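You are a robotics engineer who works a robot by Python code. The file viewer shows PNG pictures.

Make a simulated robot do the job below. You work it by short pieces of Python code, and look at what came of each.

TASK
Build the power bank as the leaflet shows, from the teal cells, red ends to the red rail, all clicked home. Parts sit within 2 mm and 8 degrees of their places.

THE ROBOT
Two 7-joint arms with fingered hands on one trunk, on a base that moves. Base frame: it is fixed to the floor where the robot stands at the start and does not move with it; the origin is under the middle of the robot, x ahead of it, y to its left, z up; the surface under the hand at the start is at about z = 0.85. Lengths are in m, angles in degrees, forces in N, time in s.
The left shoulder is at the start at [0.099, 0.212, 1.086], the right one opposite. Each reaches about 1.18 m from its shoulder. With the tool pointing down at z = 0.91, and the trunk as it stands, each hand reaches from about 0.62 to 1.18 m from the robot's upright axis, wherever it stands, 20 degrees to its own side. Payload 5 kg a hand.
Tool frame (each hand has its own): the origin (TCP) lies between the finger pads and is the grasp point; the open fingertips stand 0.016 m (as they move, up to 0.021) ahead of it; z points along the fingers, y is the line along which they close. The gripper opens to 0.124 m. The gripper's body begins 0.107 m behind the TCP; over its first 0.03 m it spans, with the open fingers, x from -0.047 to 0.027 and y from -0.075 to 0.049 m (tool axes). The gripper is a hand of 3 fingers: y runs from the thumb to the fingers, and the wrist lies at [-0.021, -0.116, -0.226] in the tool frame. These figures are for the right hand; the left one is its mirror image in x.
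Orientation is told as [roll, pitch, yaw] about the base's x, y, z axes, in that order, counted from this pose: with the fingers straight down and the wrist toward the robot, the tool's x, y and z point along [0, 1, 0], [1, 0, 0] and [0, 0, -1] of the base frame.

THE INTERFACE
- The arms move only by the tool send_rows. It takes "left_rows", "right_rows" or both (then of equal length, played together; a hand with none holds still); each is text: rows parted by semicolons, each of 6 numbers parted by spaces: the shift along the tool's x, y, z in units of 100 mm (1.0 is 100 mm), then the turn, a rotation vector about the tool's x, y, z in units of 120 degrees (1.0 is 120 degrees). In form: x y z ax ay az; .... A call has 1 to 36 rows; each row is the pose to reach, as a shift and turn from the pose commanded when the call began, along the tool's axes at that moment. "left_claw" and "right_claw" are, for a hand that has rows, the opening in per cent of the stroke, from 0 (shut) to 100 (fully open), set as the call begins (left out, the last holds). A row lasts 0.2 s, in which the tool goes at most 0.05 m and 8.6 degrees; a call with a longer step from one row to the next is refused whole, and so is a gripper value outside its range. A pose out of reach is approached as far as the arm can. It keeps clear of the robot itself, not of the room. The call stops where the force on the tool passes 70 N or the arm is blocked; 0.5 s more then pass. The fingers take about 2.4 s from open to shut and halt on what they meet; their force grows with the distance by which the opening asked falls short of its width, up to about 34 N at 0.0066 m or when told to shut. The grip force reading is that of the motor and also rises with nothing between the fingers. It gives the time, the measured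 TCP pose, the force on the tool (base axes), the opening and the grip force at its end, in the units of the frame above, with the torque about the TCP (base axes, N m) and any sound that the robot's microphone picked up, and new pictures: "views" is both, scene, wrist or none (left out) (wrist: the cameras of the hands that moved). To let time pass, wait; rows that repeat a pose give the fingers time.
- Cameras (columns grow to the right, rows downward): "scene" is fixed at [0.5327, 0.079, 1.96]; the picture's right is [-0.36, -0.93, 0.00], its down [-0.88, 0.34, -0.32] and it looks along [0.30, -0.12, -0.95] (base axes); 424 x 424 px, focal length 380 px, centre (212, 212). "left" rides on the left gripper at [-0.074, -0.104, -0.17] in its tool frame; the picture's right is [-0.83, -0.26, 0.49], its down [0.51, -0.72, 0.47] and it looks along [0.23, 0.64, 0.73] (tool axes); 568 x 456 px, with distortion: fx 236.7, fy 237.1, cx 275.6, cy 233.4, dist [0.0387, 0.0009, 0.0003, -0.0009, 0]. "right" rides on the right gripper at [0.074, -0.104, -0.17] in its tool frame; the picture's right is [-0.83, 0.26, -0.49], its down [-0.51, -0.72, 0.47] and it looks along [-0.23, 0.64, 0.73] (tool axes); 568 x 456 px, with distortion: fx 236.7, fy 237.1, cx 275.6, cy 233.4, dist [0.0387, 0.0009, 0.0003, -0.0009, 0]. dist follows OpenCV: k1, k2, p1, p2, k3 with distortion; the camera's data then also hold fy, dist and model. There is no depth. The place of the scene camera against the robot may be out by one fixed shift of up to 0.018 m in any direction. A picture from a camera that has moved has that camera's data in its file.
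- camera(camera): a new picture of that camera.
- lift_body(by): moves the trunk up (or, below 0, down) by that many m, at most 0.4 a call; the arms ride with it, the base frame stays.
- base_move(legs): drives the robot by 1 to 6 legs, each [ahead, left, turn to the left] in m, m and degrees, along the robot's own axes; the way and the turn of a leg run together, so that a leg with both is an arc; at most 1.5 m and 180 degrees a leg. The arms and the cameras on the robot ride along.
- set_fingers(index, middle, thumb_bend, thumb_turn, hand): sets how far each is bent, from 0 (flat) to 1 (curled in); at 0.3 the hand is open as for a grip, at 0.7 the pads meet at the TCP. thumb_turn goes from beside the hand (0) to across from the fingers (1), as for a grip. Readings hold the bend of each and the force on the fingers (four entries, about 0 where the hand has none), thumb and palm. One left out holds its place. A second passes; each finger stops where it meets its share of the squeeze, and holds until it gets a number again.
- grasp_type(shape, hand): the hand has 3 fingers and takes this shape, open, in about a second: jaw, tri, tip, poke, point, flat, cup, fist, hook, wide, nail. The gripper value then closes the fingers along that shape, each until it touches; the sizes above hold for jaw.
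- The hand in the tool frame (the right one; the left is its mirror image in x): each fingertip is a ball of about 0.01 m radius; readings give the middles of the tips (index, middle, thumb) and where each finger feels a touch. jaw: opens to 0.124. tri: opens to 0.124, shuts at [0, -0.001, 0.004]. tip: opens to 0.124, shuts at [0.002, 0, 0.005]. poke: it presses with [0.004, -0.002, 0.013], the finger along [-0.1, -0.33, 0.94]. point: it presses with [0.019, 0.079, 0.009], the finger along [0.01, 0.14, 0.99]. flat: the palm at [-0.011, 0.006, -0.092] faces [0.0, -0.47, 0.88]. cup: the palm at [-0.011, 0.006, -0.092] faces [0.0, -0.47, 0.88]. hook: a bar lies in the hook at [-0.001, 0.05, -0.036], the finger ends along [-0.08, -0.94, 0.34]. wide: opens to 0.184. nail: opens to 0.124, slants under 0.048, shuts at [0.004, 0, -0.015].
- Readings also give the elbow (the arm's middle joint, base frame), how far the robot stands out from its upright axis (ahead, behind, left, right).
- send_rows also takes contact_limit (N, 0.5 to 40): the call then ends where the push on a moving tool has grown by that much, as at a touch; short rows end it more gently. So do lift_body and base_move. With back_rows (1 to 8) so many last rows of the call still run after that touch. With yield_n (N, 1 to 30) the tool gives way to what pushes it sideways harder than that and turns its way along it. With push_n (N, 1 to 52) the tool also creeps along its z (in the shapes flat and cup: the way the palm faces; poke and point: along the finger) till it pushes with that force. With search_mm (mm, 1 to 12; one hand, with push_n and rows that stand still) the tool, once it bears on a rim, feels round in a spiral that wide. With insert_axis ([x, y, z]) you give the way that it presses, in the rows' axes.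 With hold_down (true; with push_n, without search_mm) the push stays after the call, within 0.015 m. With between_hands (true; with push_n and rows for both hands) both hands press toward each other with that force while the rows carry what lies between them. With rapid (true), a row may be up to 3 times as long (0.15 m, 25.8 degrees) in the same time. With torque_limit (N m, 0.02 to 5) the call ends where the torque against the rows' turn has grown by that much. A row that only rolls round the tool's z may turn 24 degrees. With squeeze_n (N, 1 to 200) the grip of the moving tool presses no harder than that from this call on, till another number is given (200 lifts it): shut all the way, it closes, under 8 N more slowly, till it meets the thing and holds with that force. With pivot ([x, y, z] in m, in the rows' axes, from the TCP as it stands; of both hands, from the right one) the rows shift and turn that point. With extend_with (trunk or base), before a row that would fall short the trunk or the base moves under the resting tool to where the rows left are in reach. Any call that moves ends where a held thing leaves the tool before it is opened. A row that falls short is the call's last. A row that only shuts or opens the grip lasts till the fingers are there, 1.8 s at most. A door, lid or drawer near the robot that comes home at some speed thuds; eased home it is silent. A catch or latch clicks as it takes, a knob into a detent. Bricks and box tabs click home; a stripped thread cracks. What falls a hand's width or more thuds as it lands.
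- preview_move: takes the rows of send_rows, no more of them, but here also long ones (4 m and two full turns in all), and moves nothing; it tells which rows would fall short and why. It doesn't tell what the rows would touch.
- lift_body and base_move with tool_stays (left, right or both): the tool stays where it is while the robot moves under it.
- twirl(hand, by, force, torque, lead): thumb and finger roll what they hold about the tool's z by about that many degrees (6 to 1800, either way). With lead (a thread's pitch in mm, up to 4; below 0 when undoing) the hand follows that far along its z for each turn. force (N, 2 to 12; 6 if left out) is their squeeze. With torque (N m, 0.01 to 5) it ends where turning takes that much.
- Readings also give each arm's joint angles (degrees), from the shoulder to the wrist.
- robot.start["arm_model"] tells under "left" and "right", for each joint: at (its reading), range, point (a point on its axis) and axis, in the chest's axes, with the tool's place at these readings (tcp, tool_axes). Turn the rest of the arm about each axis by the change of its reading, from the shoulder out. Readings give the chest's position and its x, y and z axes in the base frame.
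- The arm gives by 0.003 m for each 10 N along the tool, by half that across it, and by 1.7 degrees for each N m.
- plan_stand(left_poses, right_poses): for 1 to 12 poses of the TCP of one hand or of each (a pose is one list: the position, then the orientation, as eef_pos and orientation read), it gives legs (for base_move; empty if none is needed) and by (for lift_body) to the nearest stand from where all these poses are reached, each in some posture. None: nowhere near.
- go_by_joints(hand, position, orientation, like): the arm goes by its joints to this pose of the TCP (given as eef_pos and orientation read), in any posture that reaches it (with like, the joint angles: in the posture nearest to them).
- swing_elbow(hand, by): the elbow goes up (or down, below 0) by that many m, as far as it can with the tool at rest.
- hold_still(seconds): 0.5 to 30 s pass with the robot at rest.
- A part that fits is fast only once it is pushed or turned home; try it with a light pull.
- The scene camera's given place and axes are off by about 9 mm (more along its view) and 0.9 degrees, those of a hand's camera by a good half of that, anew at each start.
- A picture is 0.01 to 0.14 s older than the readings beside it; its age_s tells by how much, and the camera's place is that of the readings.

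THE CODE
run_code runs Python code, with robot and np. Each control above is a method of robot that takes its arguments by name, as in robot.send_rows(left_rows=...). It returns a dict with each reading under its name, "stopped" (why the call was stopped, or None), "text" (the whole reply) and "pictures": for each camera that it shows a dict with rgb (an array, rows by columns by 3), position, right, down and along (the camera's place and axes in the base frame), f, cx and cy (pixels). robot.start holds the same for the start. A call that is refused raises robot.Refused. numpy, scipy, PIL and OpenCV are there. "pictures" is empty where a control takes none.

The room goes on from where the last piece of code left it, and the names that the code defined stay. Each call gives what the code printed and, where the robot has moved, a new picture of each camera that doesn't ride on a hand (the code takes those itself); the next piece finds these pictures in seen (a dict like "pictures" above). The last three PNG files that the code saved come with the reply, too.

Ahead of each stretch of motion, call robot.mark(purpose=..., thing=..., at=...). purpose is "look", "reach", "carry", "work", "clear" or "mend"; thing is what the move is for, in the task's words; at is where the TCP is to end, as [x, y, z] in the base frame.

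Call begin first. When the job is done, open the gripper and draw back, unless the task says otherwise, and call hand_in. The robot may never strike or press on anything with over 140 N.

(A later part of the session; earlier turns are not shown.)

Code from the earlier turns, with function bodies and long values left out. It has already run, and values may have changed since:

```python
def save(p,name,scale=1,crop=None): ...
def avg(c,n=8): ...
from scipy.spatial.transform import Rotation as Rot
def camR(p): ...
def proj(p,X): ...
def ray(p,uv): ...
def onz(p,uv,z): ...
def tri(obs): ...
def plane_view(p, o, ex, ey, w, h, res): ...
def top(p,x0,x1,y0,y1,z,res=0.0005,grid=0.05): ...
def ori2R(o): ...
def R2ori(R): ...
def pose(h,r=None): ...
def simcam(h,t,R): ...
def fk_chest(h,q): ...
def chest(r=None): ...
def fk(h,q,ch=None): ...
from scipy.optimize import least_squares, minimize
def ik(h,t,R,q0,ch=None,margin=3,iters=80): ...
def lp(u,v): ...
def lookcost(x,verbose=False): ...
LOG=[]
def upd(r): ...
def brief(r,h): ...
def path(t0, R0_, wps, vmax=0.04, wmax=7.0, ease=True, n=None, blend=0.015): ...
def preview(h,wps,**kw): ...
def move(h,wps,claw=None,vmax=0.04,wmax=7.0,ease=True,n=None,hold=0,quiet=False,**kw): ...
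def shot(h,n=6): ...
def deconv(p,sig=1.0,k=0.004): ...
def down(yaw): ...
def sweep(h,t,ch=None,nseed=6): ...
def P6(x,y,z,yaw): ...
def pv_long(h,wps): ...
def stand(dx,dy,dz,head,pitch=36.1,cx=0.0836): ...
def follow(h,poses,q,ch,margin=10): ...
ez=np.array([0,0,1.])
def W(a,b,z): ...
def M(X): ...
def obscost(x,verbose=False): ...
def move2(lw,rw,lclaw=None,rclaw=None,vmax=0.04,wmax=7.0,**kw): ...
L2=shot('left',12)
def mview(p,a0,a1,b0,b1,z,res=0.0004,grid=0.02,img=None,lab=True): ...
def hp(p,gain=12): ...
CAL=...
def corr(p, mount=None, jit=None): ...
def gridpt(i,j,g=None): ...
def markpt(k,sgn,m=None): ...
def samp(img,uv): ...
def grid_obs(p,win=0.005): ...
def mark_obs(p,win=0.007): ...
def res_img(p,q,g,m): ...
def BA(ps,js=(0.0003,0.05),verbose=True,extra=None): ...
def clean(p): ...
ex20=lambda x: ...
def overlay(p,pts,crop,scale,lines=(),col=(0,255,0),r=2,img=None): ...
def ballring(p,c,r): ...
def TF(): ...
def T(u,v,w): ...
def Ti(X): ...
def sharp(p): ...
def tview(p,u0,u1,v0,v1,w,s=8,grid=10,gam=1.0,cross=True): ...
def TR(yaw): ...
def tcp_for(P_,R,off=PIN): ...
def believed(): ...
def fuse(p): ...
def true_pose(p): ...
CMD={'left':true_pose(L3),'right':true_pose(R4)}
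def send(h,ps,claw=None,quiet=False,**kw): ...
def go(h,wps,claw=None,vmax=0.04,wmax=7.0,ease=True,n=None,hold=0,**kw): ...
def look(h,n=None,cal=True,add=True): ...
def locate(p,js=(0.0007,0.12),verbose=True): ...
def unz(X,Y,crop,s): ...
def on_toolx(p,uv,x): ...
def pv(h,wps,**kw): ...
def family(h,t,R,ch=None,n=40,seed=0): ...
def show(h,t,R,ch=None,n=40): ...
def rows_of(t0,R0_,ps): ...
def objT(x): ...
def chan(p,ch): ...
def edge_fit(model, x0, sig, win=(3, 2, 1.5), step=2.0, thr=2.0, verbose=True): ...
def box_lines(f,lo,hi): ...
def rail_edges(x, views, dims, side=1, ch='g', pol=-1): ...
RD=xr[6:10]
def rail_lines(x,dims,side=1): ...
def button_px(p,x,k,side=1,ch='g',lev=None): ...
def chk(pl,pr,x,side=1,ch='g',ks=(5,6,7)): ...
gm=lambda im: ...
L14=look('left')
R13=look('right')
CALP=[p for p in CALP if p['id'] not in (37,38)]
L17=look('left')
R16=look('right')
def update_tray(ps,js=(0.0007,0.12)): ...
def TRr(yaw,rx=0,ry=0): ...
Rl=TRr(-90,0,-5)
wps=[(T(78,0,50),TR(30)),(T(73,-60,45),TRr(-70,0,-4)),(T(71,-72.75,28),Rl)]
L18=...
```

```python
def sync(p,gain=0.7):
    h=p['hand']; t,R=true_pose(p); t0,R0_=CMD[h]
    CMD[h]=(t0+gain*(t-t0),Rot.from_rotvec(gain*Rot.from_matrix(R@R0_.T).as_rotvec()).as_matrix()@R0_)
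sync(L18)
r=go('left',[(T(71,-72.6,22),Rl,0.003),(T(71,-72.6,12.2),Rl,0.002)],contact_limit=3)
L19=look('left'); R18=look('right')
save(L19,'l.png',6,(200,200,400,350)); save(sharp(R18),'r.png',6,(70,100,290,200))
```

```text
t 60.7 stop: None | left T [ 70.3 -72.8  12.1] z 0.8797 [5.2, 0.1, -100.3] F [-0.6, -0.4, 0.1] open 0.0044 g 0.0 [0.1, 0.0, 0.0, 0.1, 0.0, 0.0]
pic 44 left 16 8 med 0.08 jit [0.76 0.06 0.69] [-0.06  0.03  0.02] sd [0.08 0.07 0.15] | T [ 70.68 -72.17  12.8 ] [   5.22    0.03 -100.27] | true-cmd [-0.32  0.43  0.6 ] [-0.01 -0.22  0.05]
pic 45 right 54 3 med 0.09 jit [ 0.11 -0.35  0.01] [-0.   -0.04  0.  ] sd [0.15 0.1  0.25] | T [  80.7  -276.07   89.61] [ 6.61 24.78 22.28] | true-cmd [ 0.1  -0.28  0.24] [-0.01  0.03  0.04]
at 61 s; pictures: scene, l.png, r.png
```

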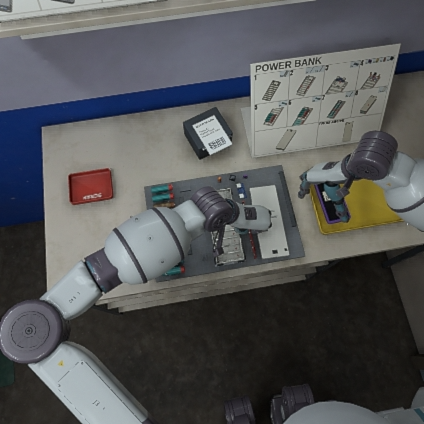

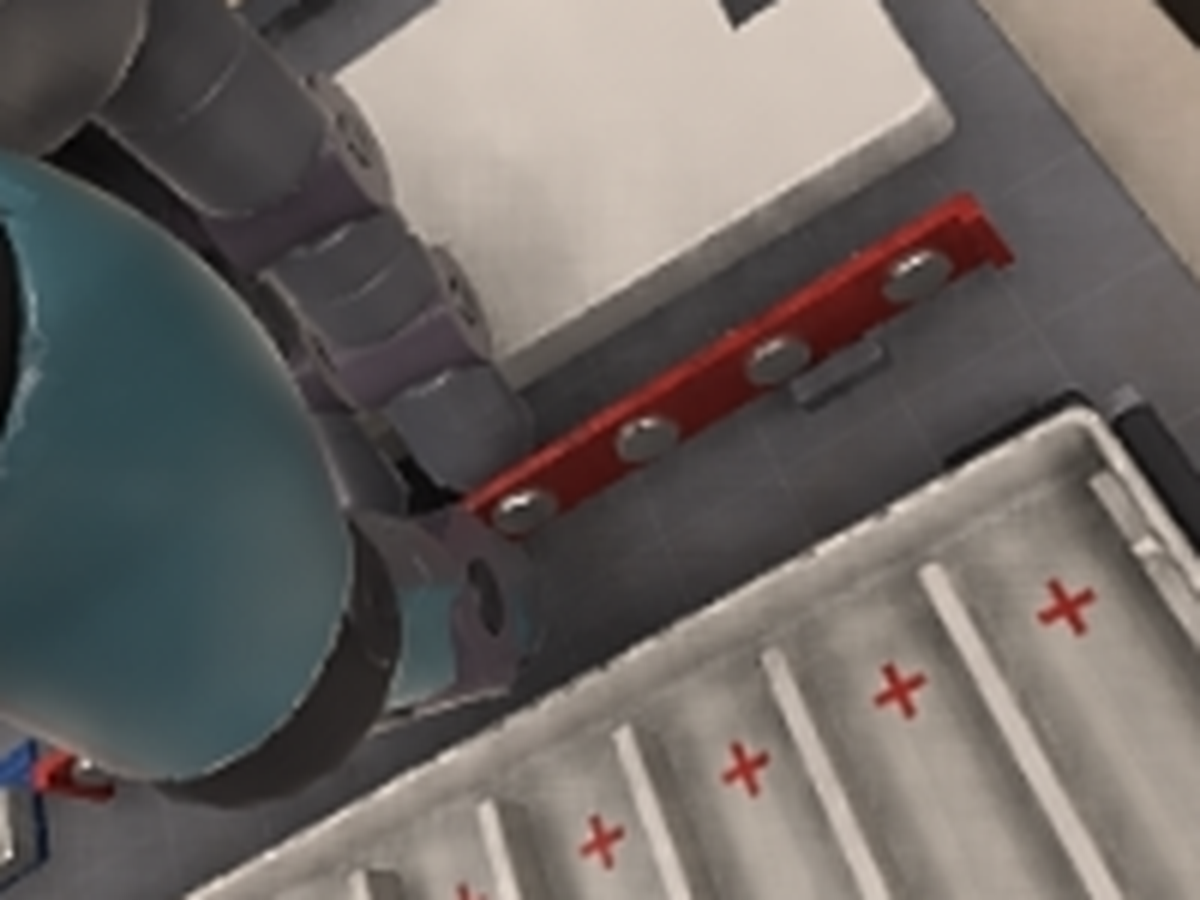

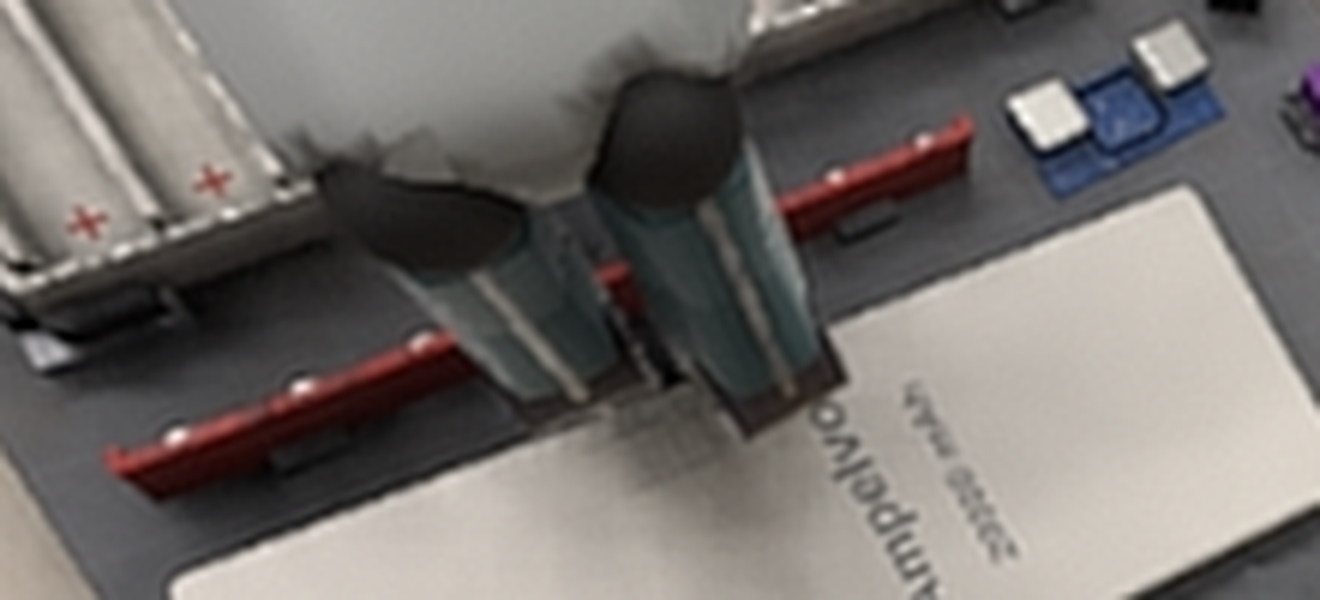

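```python
sync(L19)
r=go('left',[(T(71,-72.6,11.9),Rl)],n=1)
r=go('left',[CMD['left']],n=2,claw=0,squeeze_n=12)
print(r['left_fingertips'])
L20=look('left'); R19=look('right')
def redfit(pl,pr,x0,rl=[(-82,-20)],rr=[(-82,-35),(50,82)],el=[-1,1],er=[-1,1],sig=[2,2,2,6,2,2]):
    views=[(pl,rl,el),(pr,rr,er)]
    return edge_fit(lambda x:rail_edges(x,views,RD,-1,'red',1),x0,sig,thr=6)
views=[(L19,[(-82,-20)],[-1]),(R18,[(-82,-35),(50,82)],[-1,1]),(L17,[(-40,82)],[1]),(L2,[(-82,82)],[-1,1])]
xr=edge_fit(lambda x:rail_edges(x,views,x[6:10],-1,'red',1),[71.05,-73.05,-0.5,0,0,0,88.15,2.3,15.,4.3],[2,2,2,1,.3,1,1,.5,1,.3],thr=6)
RD=xr[6:10]
xg=redfit(L20,R19,xr[:6])
save(L20,'l.png',6,(200,200,400,350))
```

```text
t 61.3 stop: None | left T [ 71.3 -72.   11.4] z 0.879 [4.7, 0.2, -100.3] F [0.2, 0.2, -0.2] open 0.0044 g 0.0 [0.0, 0.0, 0.0, 0.1, 0.1, 0.1]
t 62.4 stop: None | left T [ 71.  -71.7  11.4] z 0.879 [4.7, 0.2, -100.4] F [-0.9, -0.6, -0.6] open 0.0 g 12.1 [6.3, 5.6, 0.0, 0.0, 12.0, 0.0]
   > left_mean force: [-0.05, 0.02, 0.38]
   > left_touch: [[-0.0076, 0.0017, 0.0048], [0.0162, 0.0021, 0.005], [0.0006, -0.0021, 0.0043]]
   > right_mean force: [0.04, -0.09, -0.29]
[[-0.0079, 0.0097, 0.0054], [0.0159, 0.0093, 0.0051], [-0.0003, -0.0106, 0.0036]]
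pic 46 left 16 8 med 0.06 jit [ 0.43 -0.3   0.95] [-0.1  -0.04  0.02] sd [0.08 0.07 0.15] | T [ 71.44 -72.25  11.73] [   4.76    0.1  -100.37] | true-cmd [ 0.44  0.35 -0.17] [ 0.15  0.22 -0.04]
pic 47 right 55 3 med 0.10 jit [ 0.06 -0.38 -0.09] [ 0.   -0.06 -0.  ] sd [0.15 0.11 0.26] | T [  80.64 -276.02   89.51] [ 6.6  24.76 22.27] | true-cmd [ 0.04 -0.23  0.14] [-0.01  0.01  0.03]
x [ 70.92 -72.86   0.66   0.45  -0.27  -0.1   88.27   2.21  15.55   4.25] 
sd [0.05 0.03 0.08 0.29 0.07 0.03 0.05 0.1  0.2  0.22]
44:37/0.07 44:24/-0.01 44:4/-0.10 45:24/-0.08 45:14/0.04 45:12/-0.09 45:10/0.51 45:3/0.91 45:1/-0.13 45:3/1.08 45:1/0.10 40:86/-0.16 40:80/0.15 - 40:3/-0.14 6:87/0.04 6:69/-0.14 6:4/-0.04 6:1/0.04 6:3/-0.00 6:1/0.24
x [ 71.1  -73.08   1.07   2.71  -0.09   0.27] 
sd [0.08 0.06 0.12 0.37 0.12 0.06]
46:37/-0.06 46:29/0.01 46:4/0.10 46:1/0.14 46:4/0.32 46:1/0.83 47:24/-0.06 47:21/-0.33 47:12/-0.04 47:9/0.02 47:3/0.83 47:1/-0.24 47:3/0.92 47:1/0.05
at 62 s; pictures: scene, l.png
```

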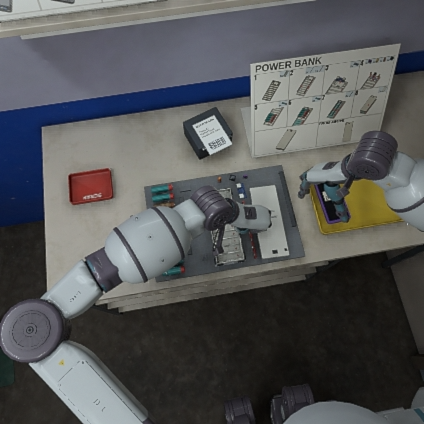

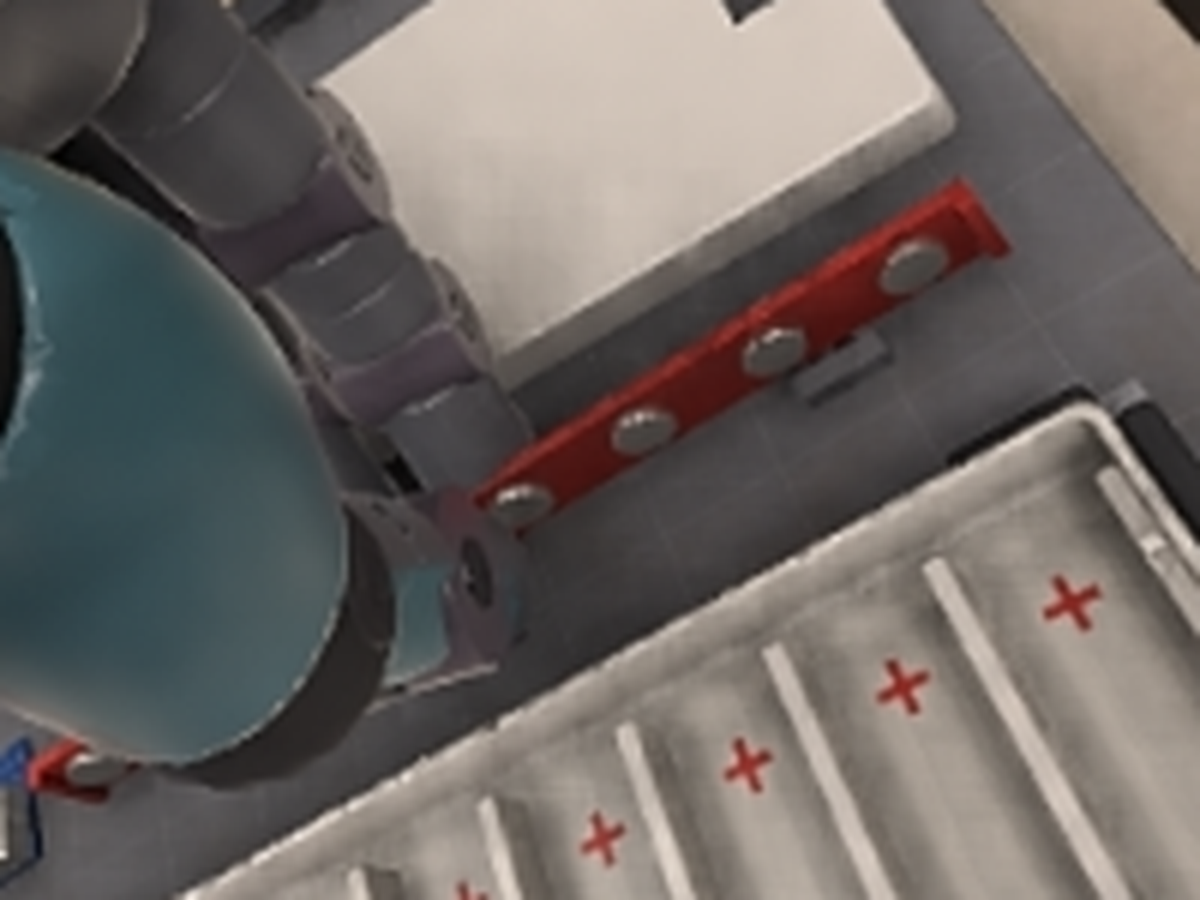

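```python
sync(L20,1.0); Rh=Rot.from_euler('z',-0.2,degrees=True).as_matrix()@CMD['left'][1]
robot.mark(purpose='carry',thing='the red rail',at=[float(v) for v in T(76,-35.8,26)])
r=go('left',[(T(71.4,-72.3,20),CMD['left'][1],0.004),(T(71.6,-71,36),Rh,0.009),(T(76,-41,37),Rh,0.012),(T(76,-35.8,33),Rh,0.004)],hold=1)
L21=look('left'); R20=look('right')
xh=redfit(L21,R20,[75.7,-36.6,22.3,3,0,0])
save(overlay(corr(L21),[],(190,210,390,350),7,rail_lines(xh,RD,-1)),'l.png'); save(overlay(corr(R20),[],(40,80,250,170),7,rail_lines(xh,RD,-1),img=sharp(R20)),'r.png')
```

```text
t 64.9 stop: None | left T [ 76.1 -34.8  33.3] z 0.9009 [4.7, 0.1, -100.3] F [-0.3, -0.4, -0.3] open 0.0 g 11.6 [7.3, 4.8, 0.0, 0.1, 12.1, 0.1]
   > left_touch: [[-0.0076, 0.0022, 0.0045], [0.015, 0.002, 0.0045], [0.0001, -0.0021, 0.0043]]
pic 48 left 29 6 med 0.09 jit [-0.12 -0.34  0.62] [0.05 0.03 0.03] sd [0.06 0.05 0.1 ] | T [ 75.24 -35.69  33.11] [   4.66    0.16 -100.29] | true-cmd [-0.76  0.11  0.11] [0.07 0.09 0.28]
pic 49 right 69 0 med 0.11 jit [ 0.02 -0.45 -0.22] [ 0.   -0.1   0.01] sd [0.15 0.1  0.25] | T [  80.62 -276.19   89.33] [ 6.59 24.72 22.28] | true-cmd [ 0.02 -0.39 -0.04] [-0.01 -0.03  0.04]
x [ 75.64 -36.68  22.35   3.    -0.11   0.3 ] 
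sd [0.3  0.22 0.31 0.95 0.55 0.4 ]
48:12/-1.34 48:11/0.86 48:4/-1.30 48:1/-1.12 - 49:18/1.31 49:24/-0.65 49:13/-0.68 49:12/1.17 49:4/-1.31 49:1/-1.46 - -
at 65 s; pictures: scene, l.png, r.png
```

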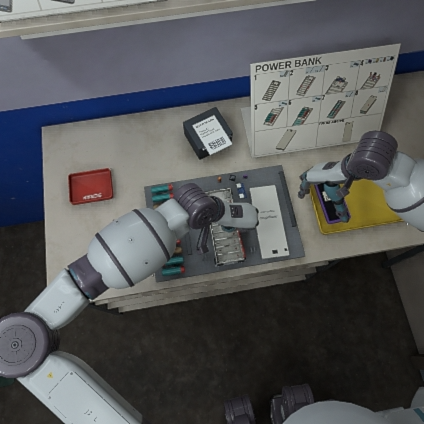

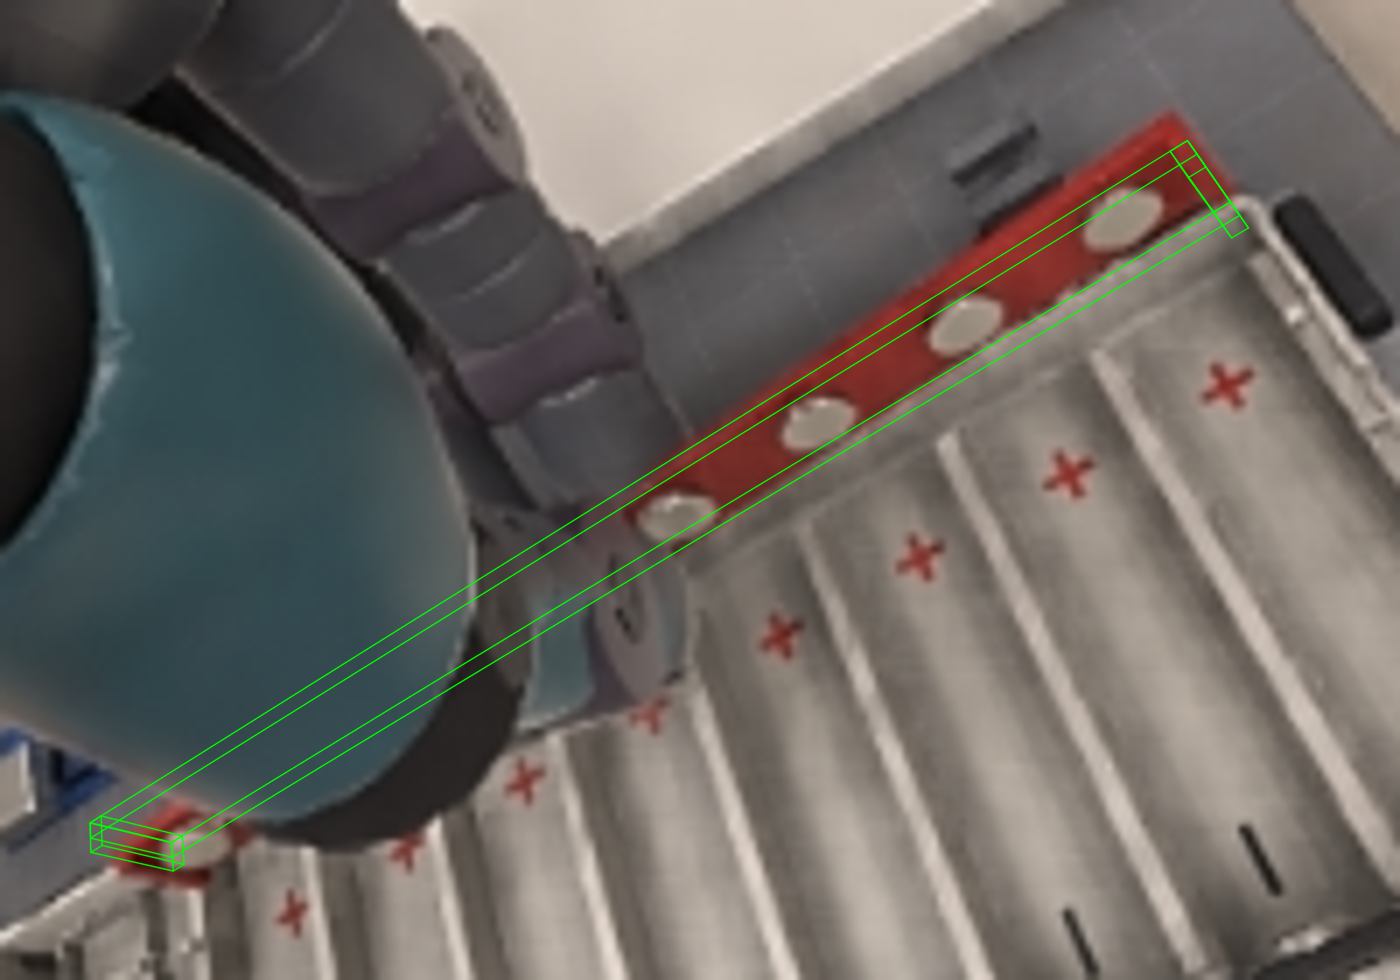

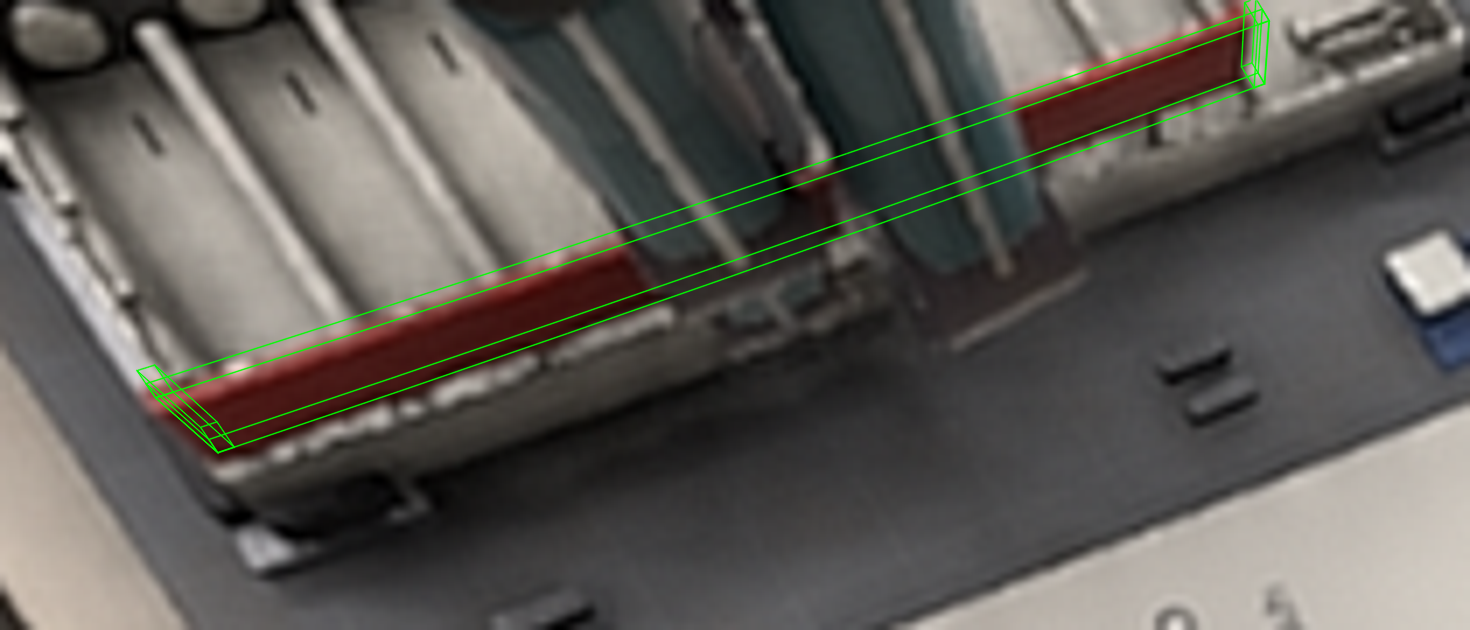

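```python
def redfit(pl,pr,x0,rl=[(-82,-20)],rr=[(-82,-35),(50,82)],el=[-1,1],er=[-1,1],sig=[2,2,2,6,2,2],win=(4,3,2,1.5)):
    views=[(pl,rl,el),(pr,rr,er)]
    return edge_fit(lambda x:rail_edges(x,views,RD,-1,'red',1),x0,sig,thr=6,win=win)
xh=redfit(L21,R20,[75.,-36.8,22.3,5,0,2.0])
save(overlay(corr(L21),[],(190,210,390,350),7,rail_lines(xh,RD,-1)),'l.png'); save(overlay(corr(R20),[],(40,70,250,160),7,rail_lines(xh,RD,-1),img=sharp(R20)),'r.png')
print(LOG[-1]['left_fingertips'])
```

```text
x [ 74.58 -36.47  21.95   5.68   1.4    2.43] 
sd [0.06 0.05 0.08 0.34 0.08 0.05]
48:37/0.10 48:34/0.35 48:4/0.08 48:1/0.24 48:5/0.12 48:1/0.19 49:26/0.15 49:24/0.15 49:13/-0.05 49:12/0.04 49:4/0.26 49:2/-0.20 49:3/1.02 49:1/0.13
[[-0.0082, 0.0094, 0.0046], [0.0157, 0.0092, 0.0043], [-0.0003, -0.0106, 0.0036]]
at 65 s; pictures: l.png, r.png
```

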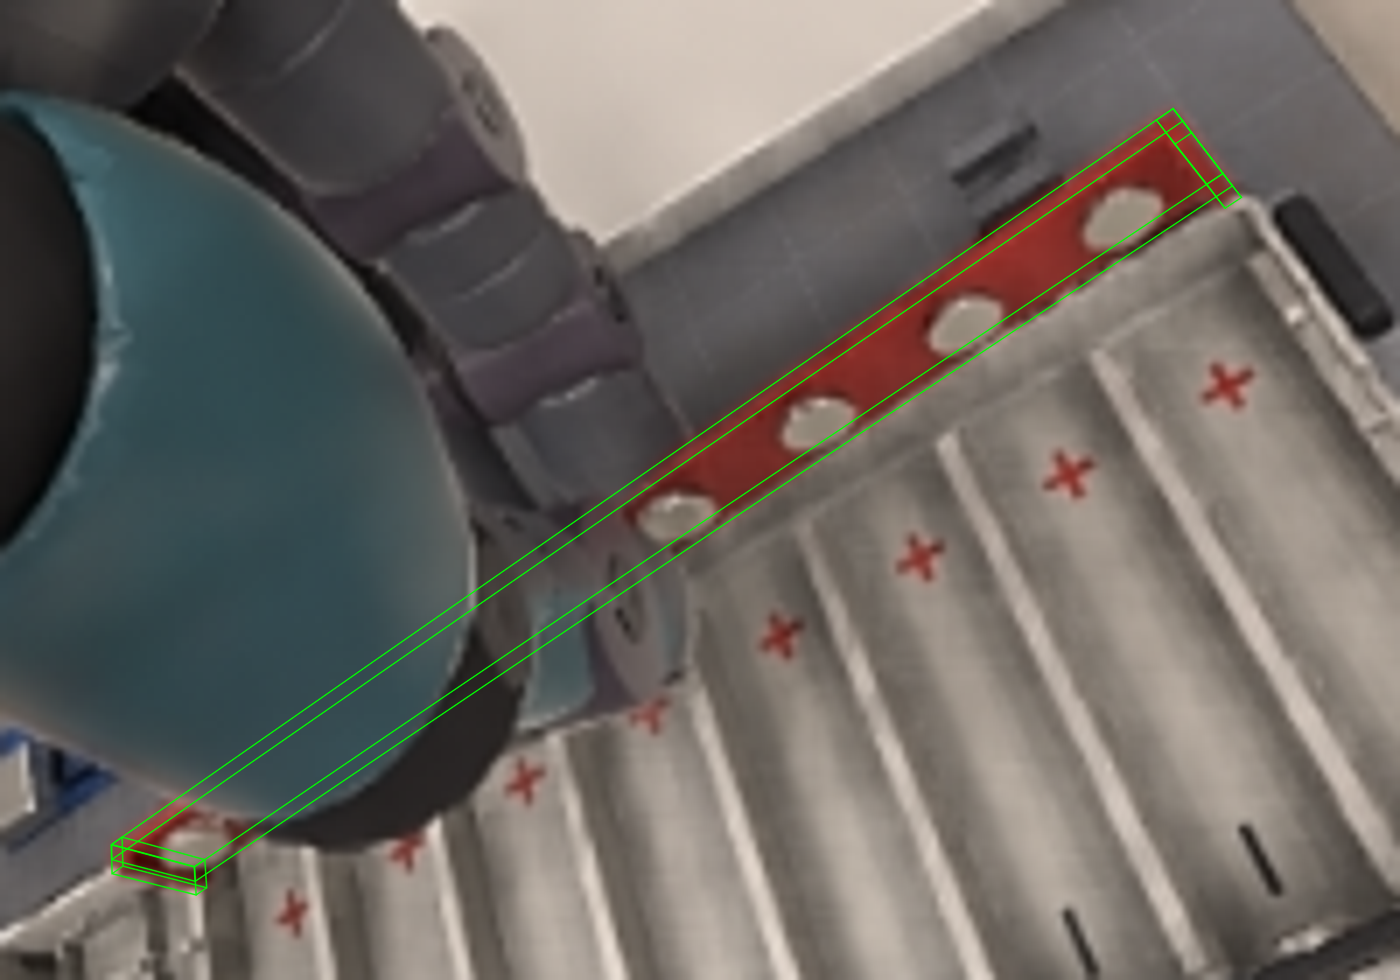

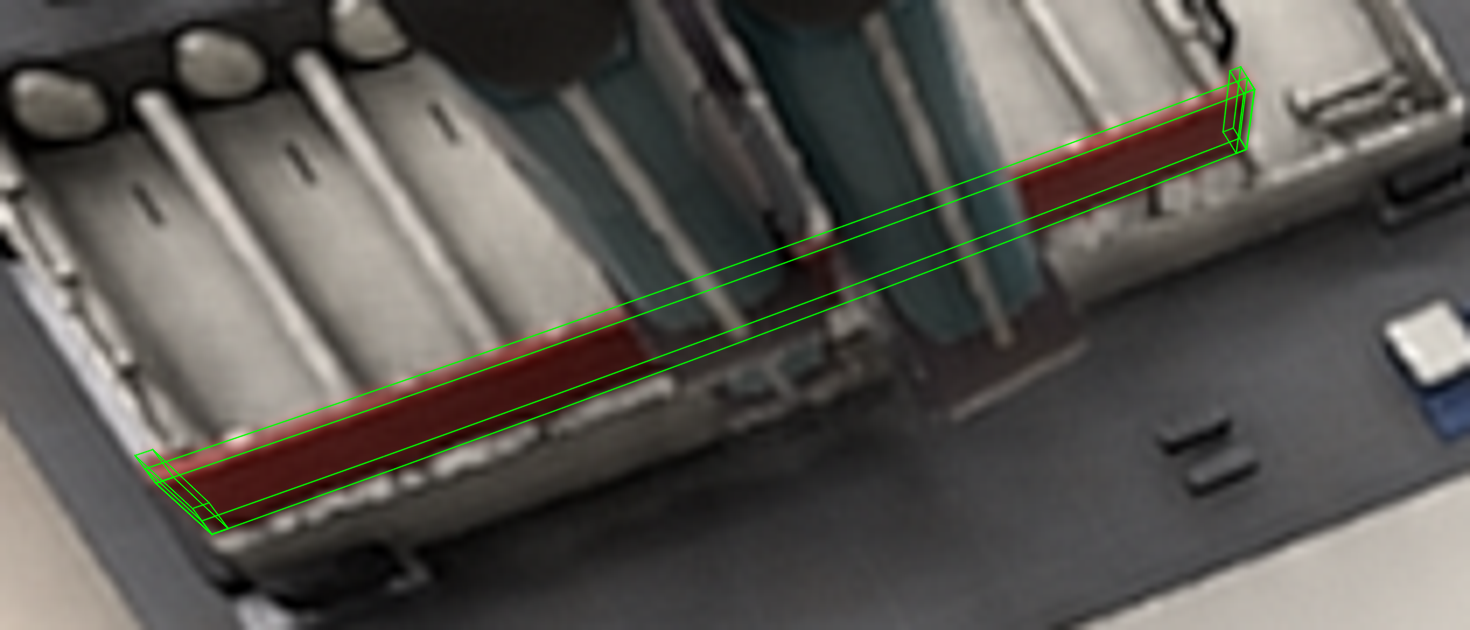

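```python
def objpose(x):
    o,eu,ev=TF(); B=np.c_[eu,ev,ez]; return T(*x[:3]),B@Rot.from_euler('xyz',x[3:6],degrees=True).as_matrix()
def hand_for(p,xnow,xgoal):
    t,R=true_pose(p); a,A=objpose(xnow); b,B=objpose(xgoal); D_=B@A.T
    return b+D_@(t-a),D_@R
sync(L21,0.8)
tg=hand_for(L21,xh,[75.7,-36.9,21.3,3.2,0,0])
r=go('left',[tg],n=3,hold=1)
L22=look('left'); R21=look('right')
xh=redfit(L22,R21,[75.7,-36.9,21.3,3.2,0,0])
```

```text
t 65.9 stop: None | left T [ 76.4 -36.2  30.6] z 0.8982 [6.1, -2.5, -103.0] F [0.7, -1.0, -1.4] open 0.0 g 11.9 [7.3, 4.9, 0.1, 0.0, 12.3, 0.0]
   > left_touch: [[-0.0079, 0.0025, 0.0044], [0.0146, 0.0025, 0.0053], [-0.0002, -0.0023, 0.0039]]
pic 50 left 26 6 med 0.09 jit [ 0.18 -0.14  0.39] [0.05 0.07 0.  ] sd [0.06 0.05 0.11] | T [ 76.61 -36.43  31.48] [   6.02   -2.49 -102.96] | true-cmd [ 0.49 -0.77 -0.95] [-0.19  0.2  -0.25]
pic 51 right 65 0 med 0.11 jit [ 0.03 -0.37 -0.23] [ 0.02 -0.09  0.  ] sd [0.15 0.1  0.25] | T [  80.77 -276.08   89.22] [ 6.61 24.73 22.28] | true-cmd [ 0.17 -0.29 -0.15] [ 0.01 -0.02  0.03]
x [ 76.24 -37.75  20.56   2.32  -0.    -0.18] 
sd [0.07 0.06 0.09 0.35 0.09 0.05]
50:37/0.09 50:30/0.30 50:4/0.03 50:1/0.10 50:5/0.17 50:1/0.51 51:26/0.10 51:24/0.02 51:13/-0.00 51:12/0.09 51:4/0.82 51:1/0.10 51:3/1.12 51:1/0.40
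at 66 s; pictures: scene
```

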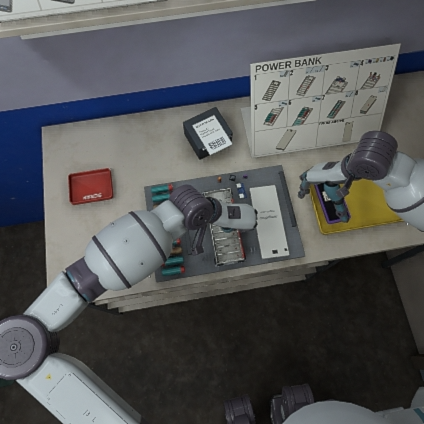

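```python
sync(L22,0.6)
w1=hand_for(L22,xh,[75.7,-36.3,20.6,2.3,0,0]); w2=hand_for(L22,xh,[75.7,-36.3,18.0,2.3,0,0]); w3=hand_for(L22,xh,[75.7,-36.9,17.6,2.3,0,0]); w4=hand_for(L22,xh,[75.7,-36.9,13.5,2.3,0,0])
r=go('left',[w1+(0.0007,),w2+(0.001,),w3+(0.0006,),w4+(0.001,)],ease=False,contact_limit=3)
print(r['left_torque'])
L23=look('left'); R22=look('right')
w=Ti(true_pose(L23)[0])[2]-10.9
xh=redfit(L23,R22,[75.7,-36.8,w,2.3,0,0],rr=[(-82,-35),(50,82)])
save(overlay(corr(L23),[],(190,210,400,350),7),'l.png'); save(overlay(corr(R22),[],(40,70,250,160),7,rail_lines(xh,RD,-1),img=sharp(R22)),'r.png')
```

```text
t 68.3 stop: stopped in row 9 (left hand): the force on the tool changed by as much as was asked; the commanded pose now lies on the row's line, as far along as the tool got | left T [ 76.  -35.2  27.7] z 0.8953 [6.1, -2.5, -102.9] F [0.1, -0.2, 1.6] open 0.0001 g 12.1 [7.6, 4.9, 0.0, 0.0, 12.4, 0.0]
   > left_touch: [[-0.0077, 0.0025, 0.0044], [0.0147, 0.0023, 0.0046], [-0.0002, -0.0021, 0.0044]]
   > stopped in row 9 (left hand): the force on the tool changed by as much as was asked; the commanded pose now lies on the row's line, as far along as the tool got
[-0.04, 0.02, -0.01]
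pic 52 left 27 5 med 0.06 jit [0.75 0.4  0.62] [ 0.08  0.08 -0.04] sd [0.06 0.05 0.1 ] | T [ 75.93 -34.96  28.38] [   6.02   -2.47 -102.96] | true-cmd [-0.07  0.28  0.69] [ 0.05  0.07 -0.06]
pic 53 right 69 0 med 0.10 jit [ 0.09 -0.36 -0.19] [ 0.01 -0.07  0.01] sd [0.15 0.1  0.24] | T [  80.58 -276.11   89.46] [ 6.61 24.74 22.29] | true-cmd [-0.01 -0.32  0.09] [ 0.   -0.01  0.04]
x [ 75.59 -36.13  17.88   4.48  -0.4   -0.15] 
sd [0.07 0.06 0.1  0.37 0.1  0.06]
52:37/0.19 52:33/0.55 52:4/0.06 52:1/0.14 52:5/0.23 52:1/1.21 53:25/0.01 53:24/-0.06 53:13/0.11 53:12/0.29 53:4/0.82 53:1/-0.00 53:3/1.01 53:1/0.46
at 68 s; pictures: scene, l.png, r.png
```

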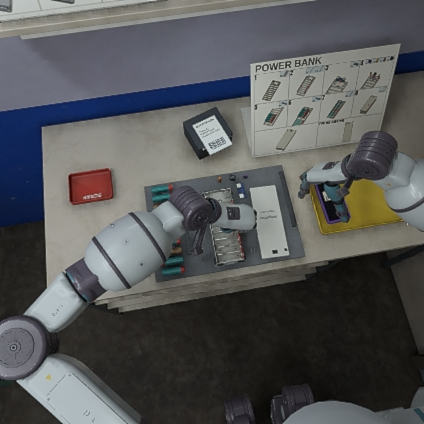

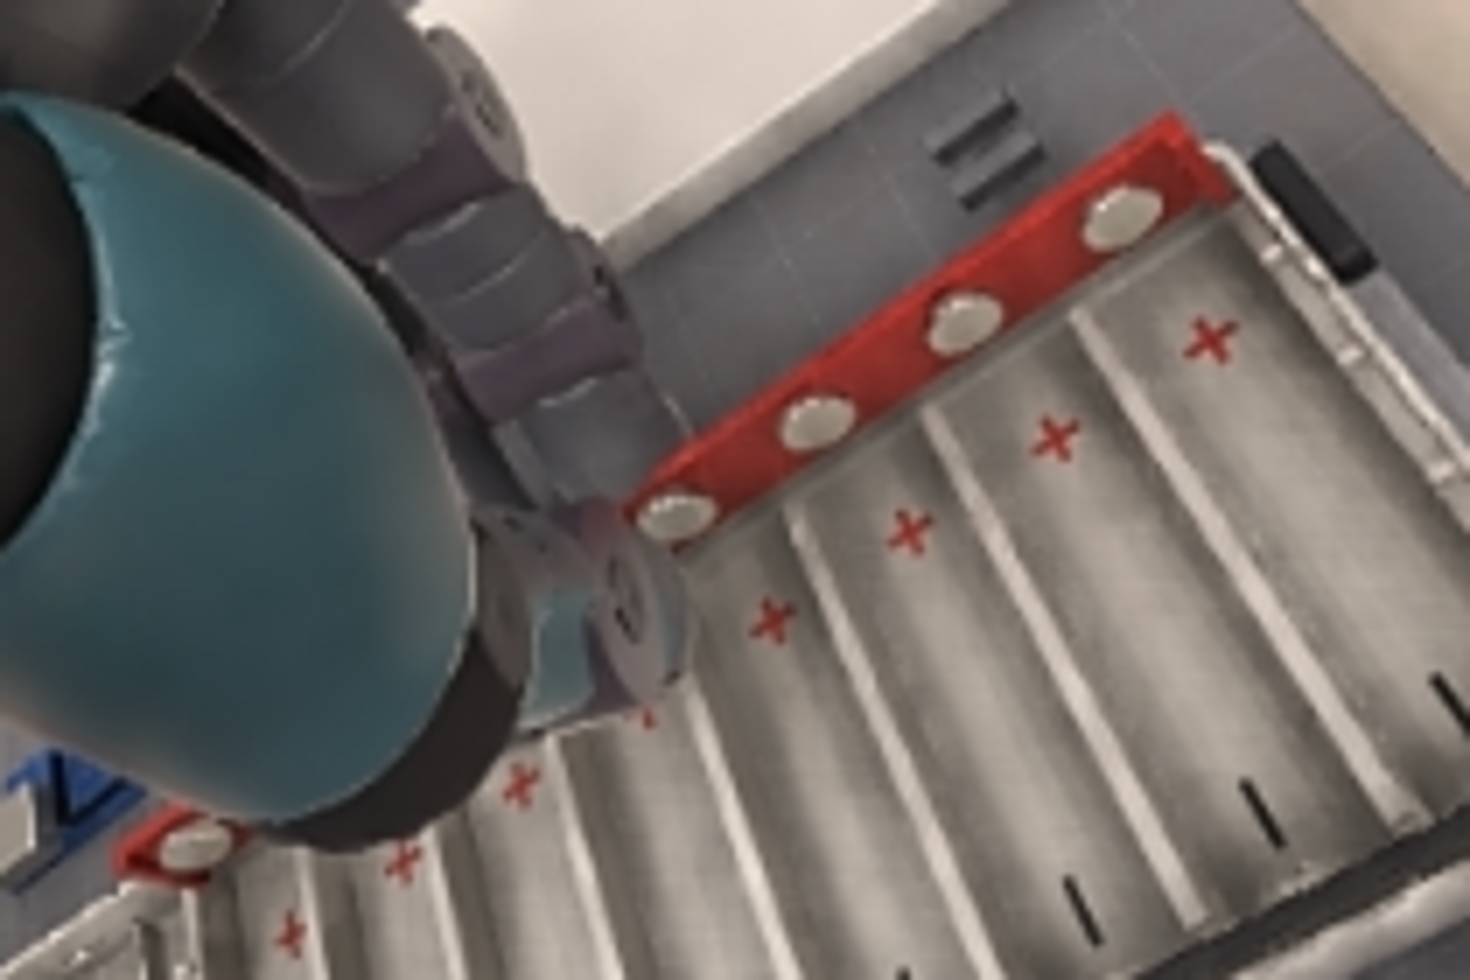

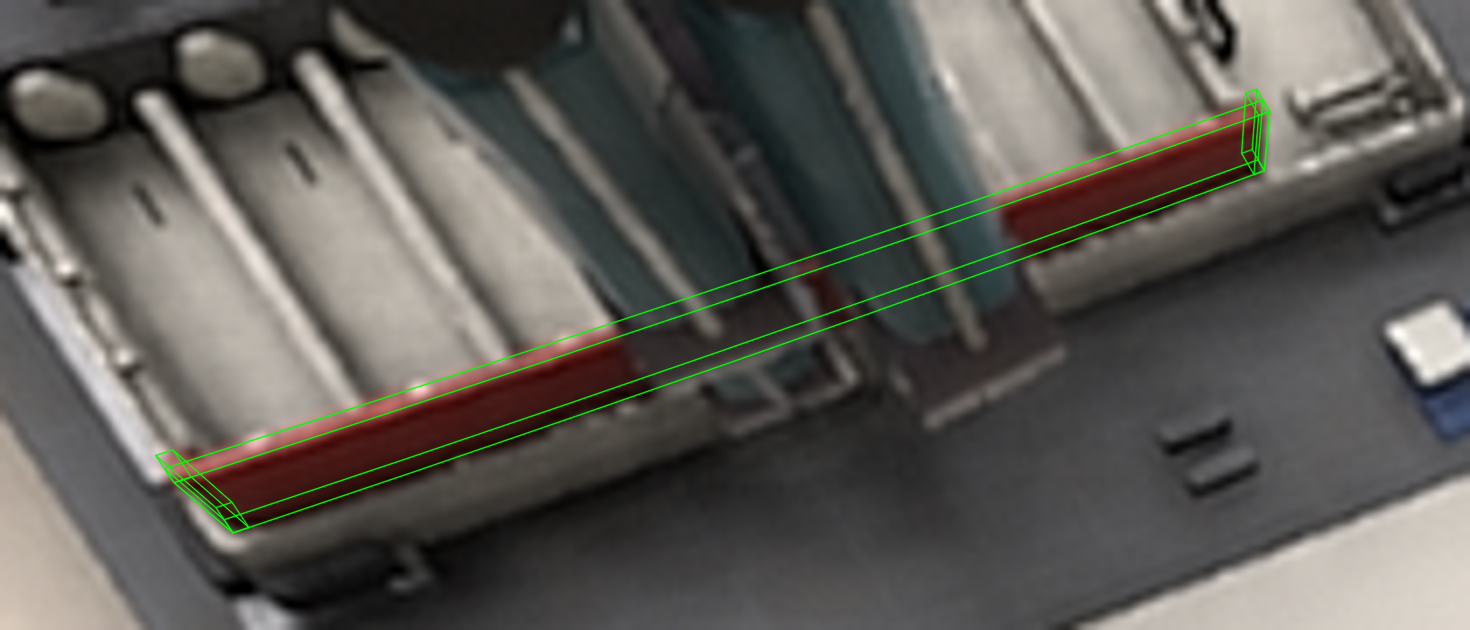

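```python
sync(L23,1.0)
xn=[75.6,-36.2,17.6,3.2,-0.1,-0.15]
w1=hand_for(L23,xn,[75.7,-36.8,17.7,-1.2,0,0]); w2=hand_for(L23,xn,[75.7,-36.9,14.5,-1.2,0,0])
r=go('left',[w1+(0.0005,),w2+(0.0008,)],ease=False,contact_limit=3,wmax=2)
print(r['left_torque'])
L24=look('left'); R23=look('right')
w=Ti(true_pose(L24)[0])[2]-10.9
views=[(L24,[(-82,-20)],[-1,1]),(R23,[(-82,-35),(50,82)],[-1,1])]
def nob(E): return [e for i,e in enumerate(E) if not(e[0]['hand']=='right' and abs(Ti(e[1])[2]-Ti(e[2])[2])<3 and Ti(e[1])[2]<w)]
xh=edge_fit(lambda x:nob(rail_edges(x,views,RD,-1,'red',1)),[75.7,-36.8,w,-1,0,0],[2,2,2,4,2,2],thr=6,win=(3,2,1.5))
save(overlay(corr(L24),[],(190,210,400,350),7),'l.png'); save(overlay(corr(R23),[],(40,70,250,160),7,rail_lines(xh,RD,-1),img=sharp(R23)),'r.png')
```

```text
t 70.2 stop: stopped in row 7 (left hand): the force on the tool changed by as much as was asked; the commanded pose now lies on the row's line, as far along as the tool got | left T [ 75.8 -35.5  26.7] z 0.8943 [6.2, -7.0, -103.0] F [-0.5, 1.3, 0.4] open 0.0001 g 12.2 [7.4, 4.8, 0.0, 0.0, 13.3, 0.1]
   > left_touch: [[-0.0078, 0.002, 0.0041], [0.0157, 0.0021, 0.0053], [-0.0002, -0.0031, 0.0042]]
   > stopped in row 7 (left hand): the force on the tool changed by as much as was asked; the commanded pose now lies on the row's line, as far along as the tool got
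[0.0, 0.03, -0.01]
pic 54 left 27 6 med 0.12 jit [-0.06  0.81  0.9 ] [ 0.17 -0.04  0.02] sd [0.06 0.04 0.1 ] | T [ 75.86 -34.72  27.79] [   6.21   -6.74 -102.96] | true-cmd [0.02 0.75 1.1 ] [ 0.25 -0.07  0.04]
pic 55 right 69 0 med 0.10 jit [ 0.   -0.44 -0.22] [ 0.01 -0.09  0.01] sd [0.14 0.1  0.24] | T [  80.54 -276.1    89.43] [ 6.6  24.72 22.28] | true-cmd [-0.06 -0.31  0.06] [-0.   -0.02  0.04]
x [ 75.49 -36.84  16.9   -2.19   0.26  -0.05] 
sd [0.07 0.06 0.09 0.55 0.08 0.05]
54:37/-0.02 54:33/0.11 54:4/0.03 54:1/0.11 54:5/0.12 54:1/0.23 55:25/0.04 55:13/-0.10 55:5/1.18 55:1/-0.02 55:4/1.06 55:1/0.26
at 70 s; pictures: scene, l.png, r.png
```

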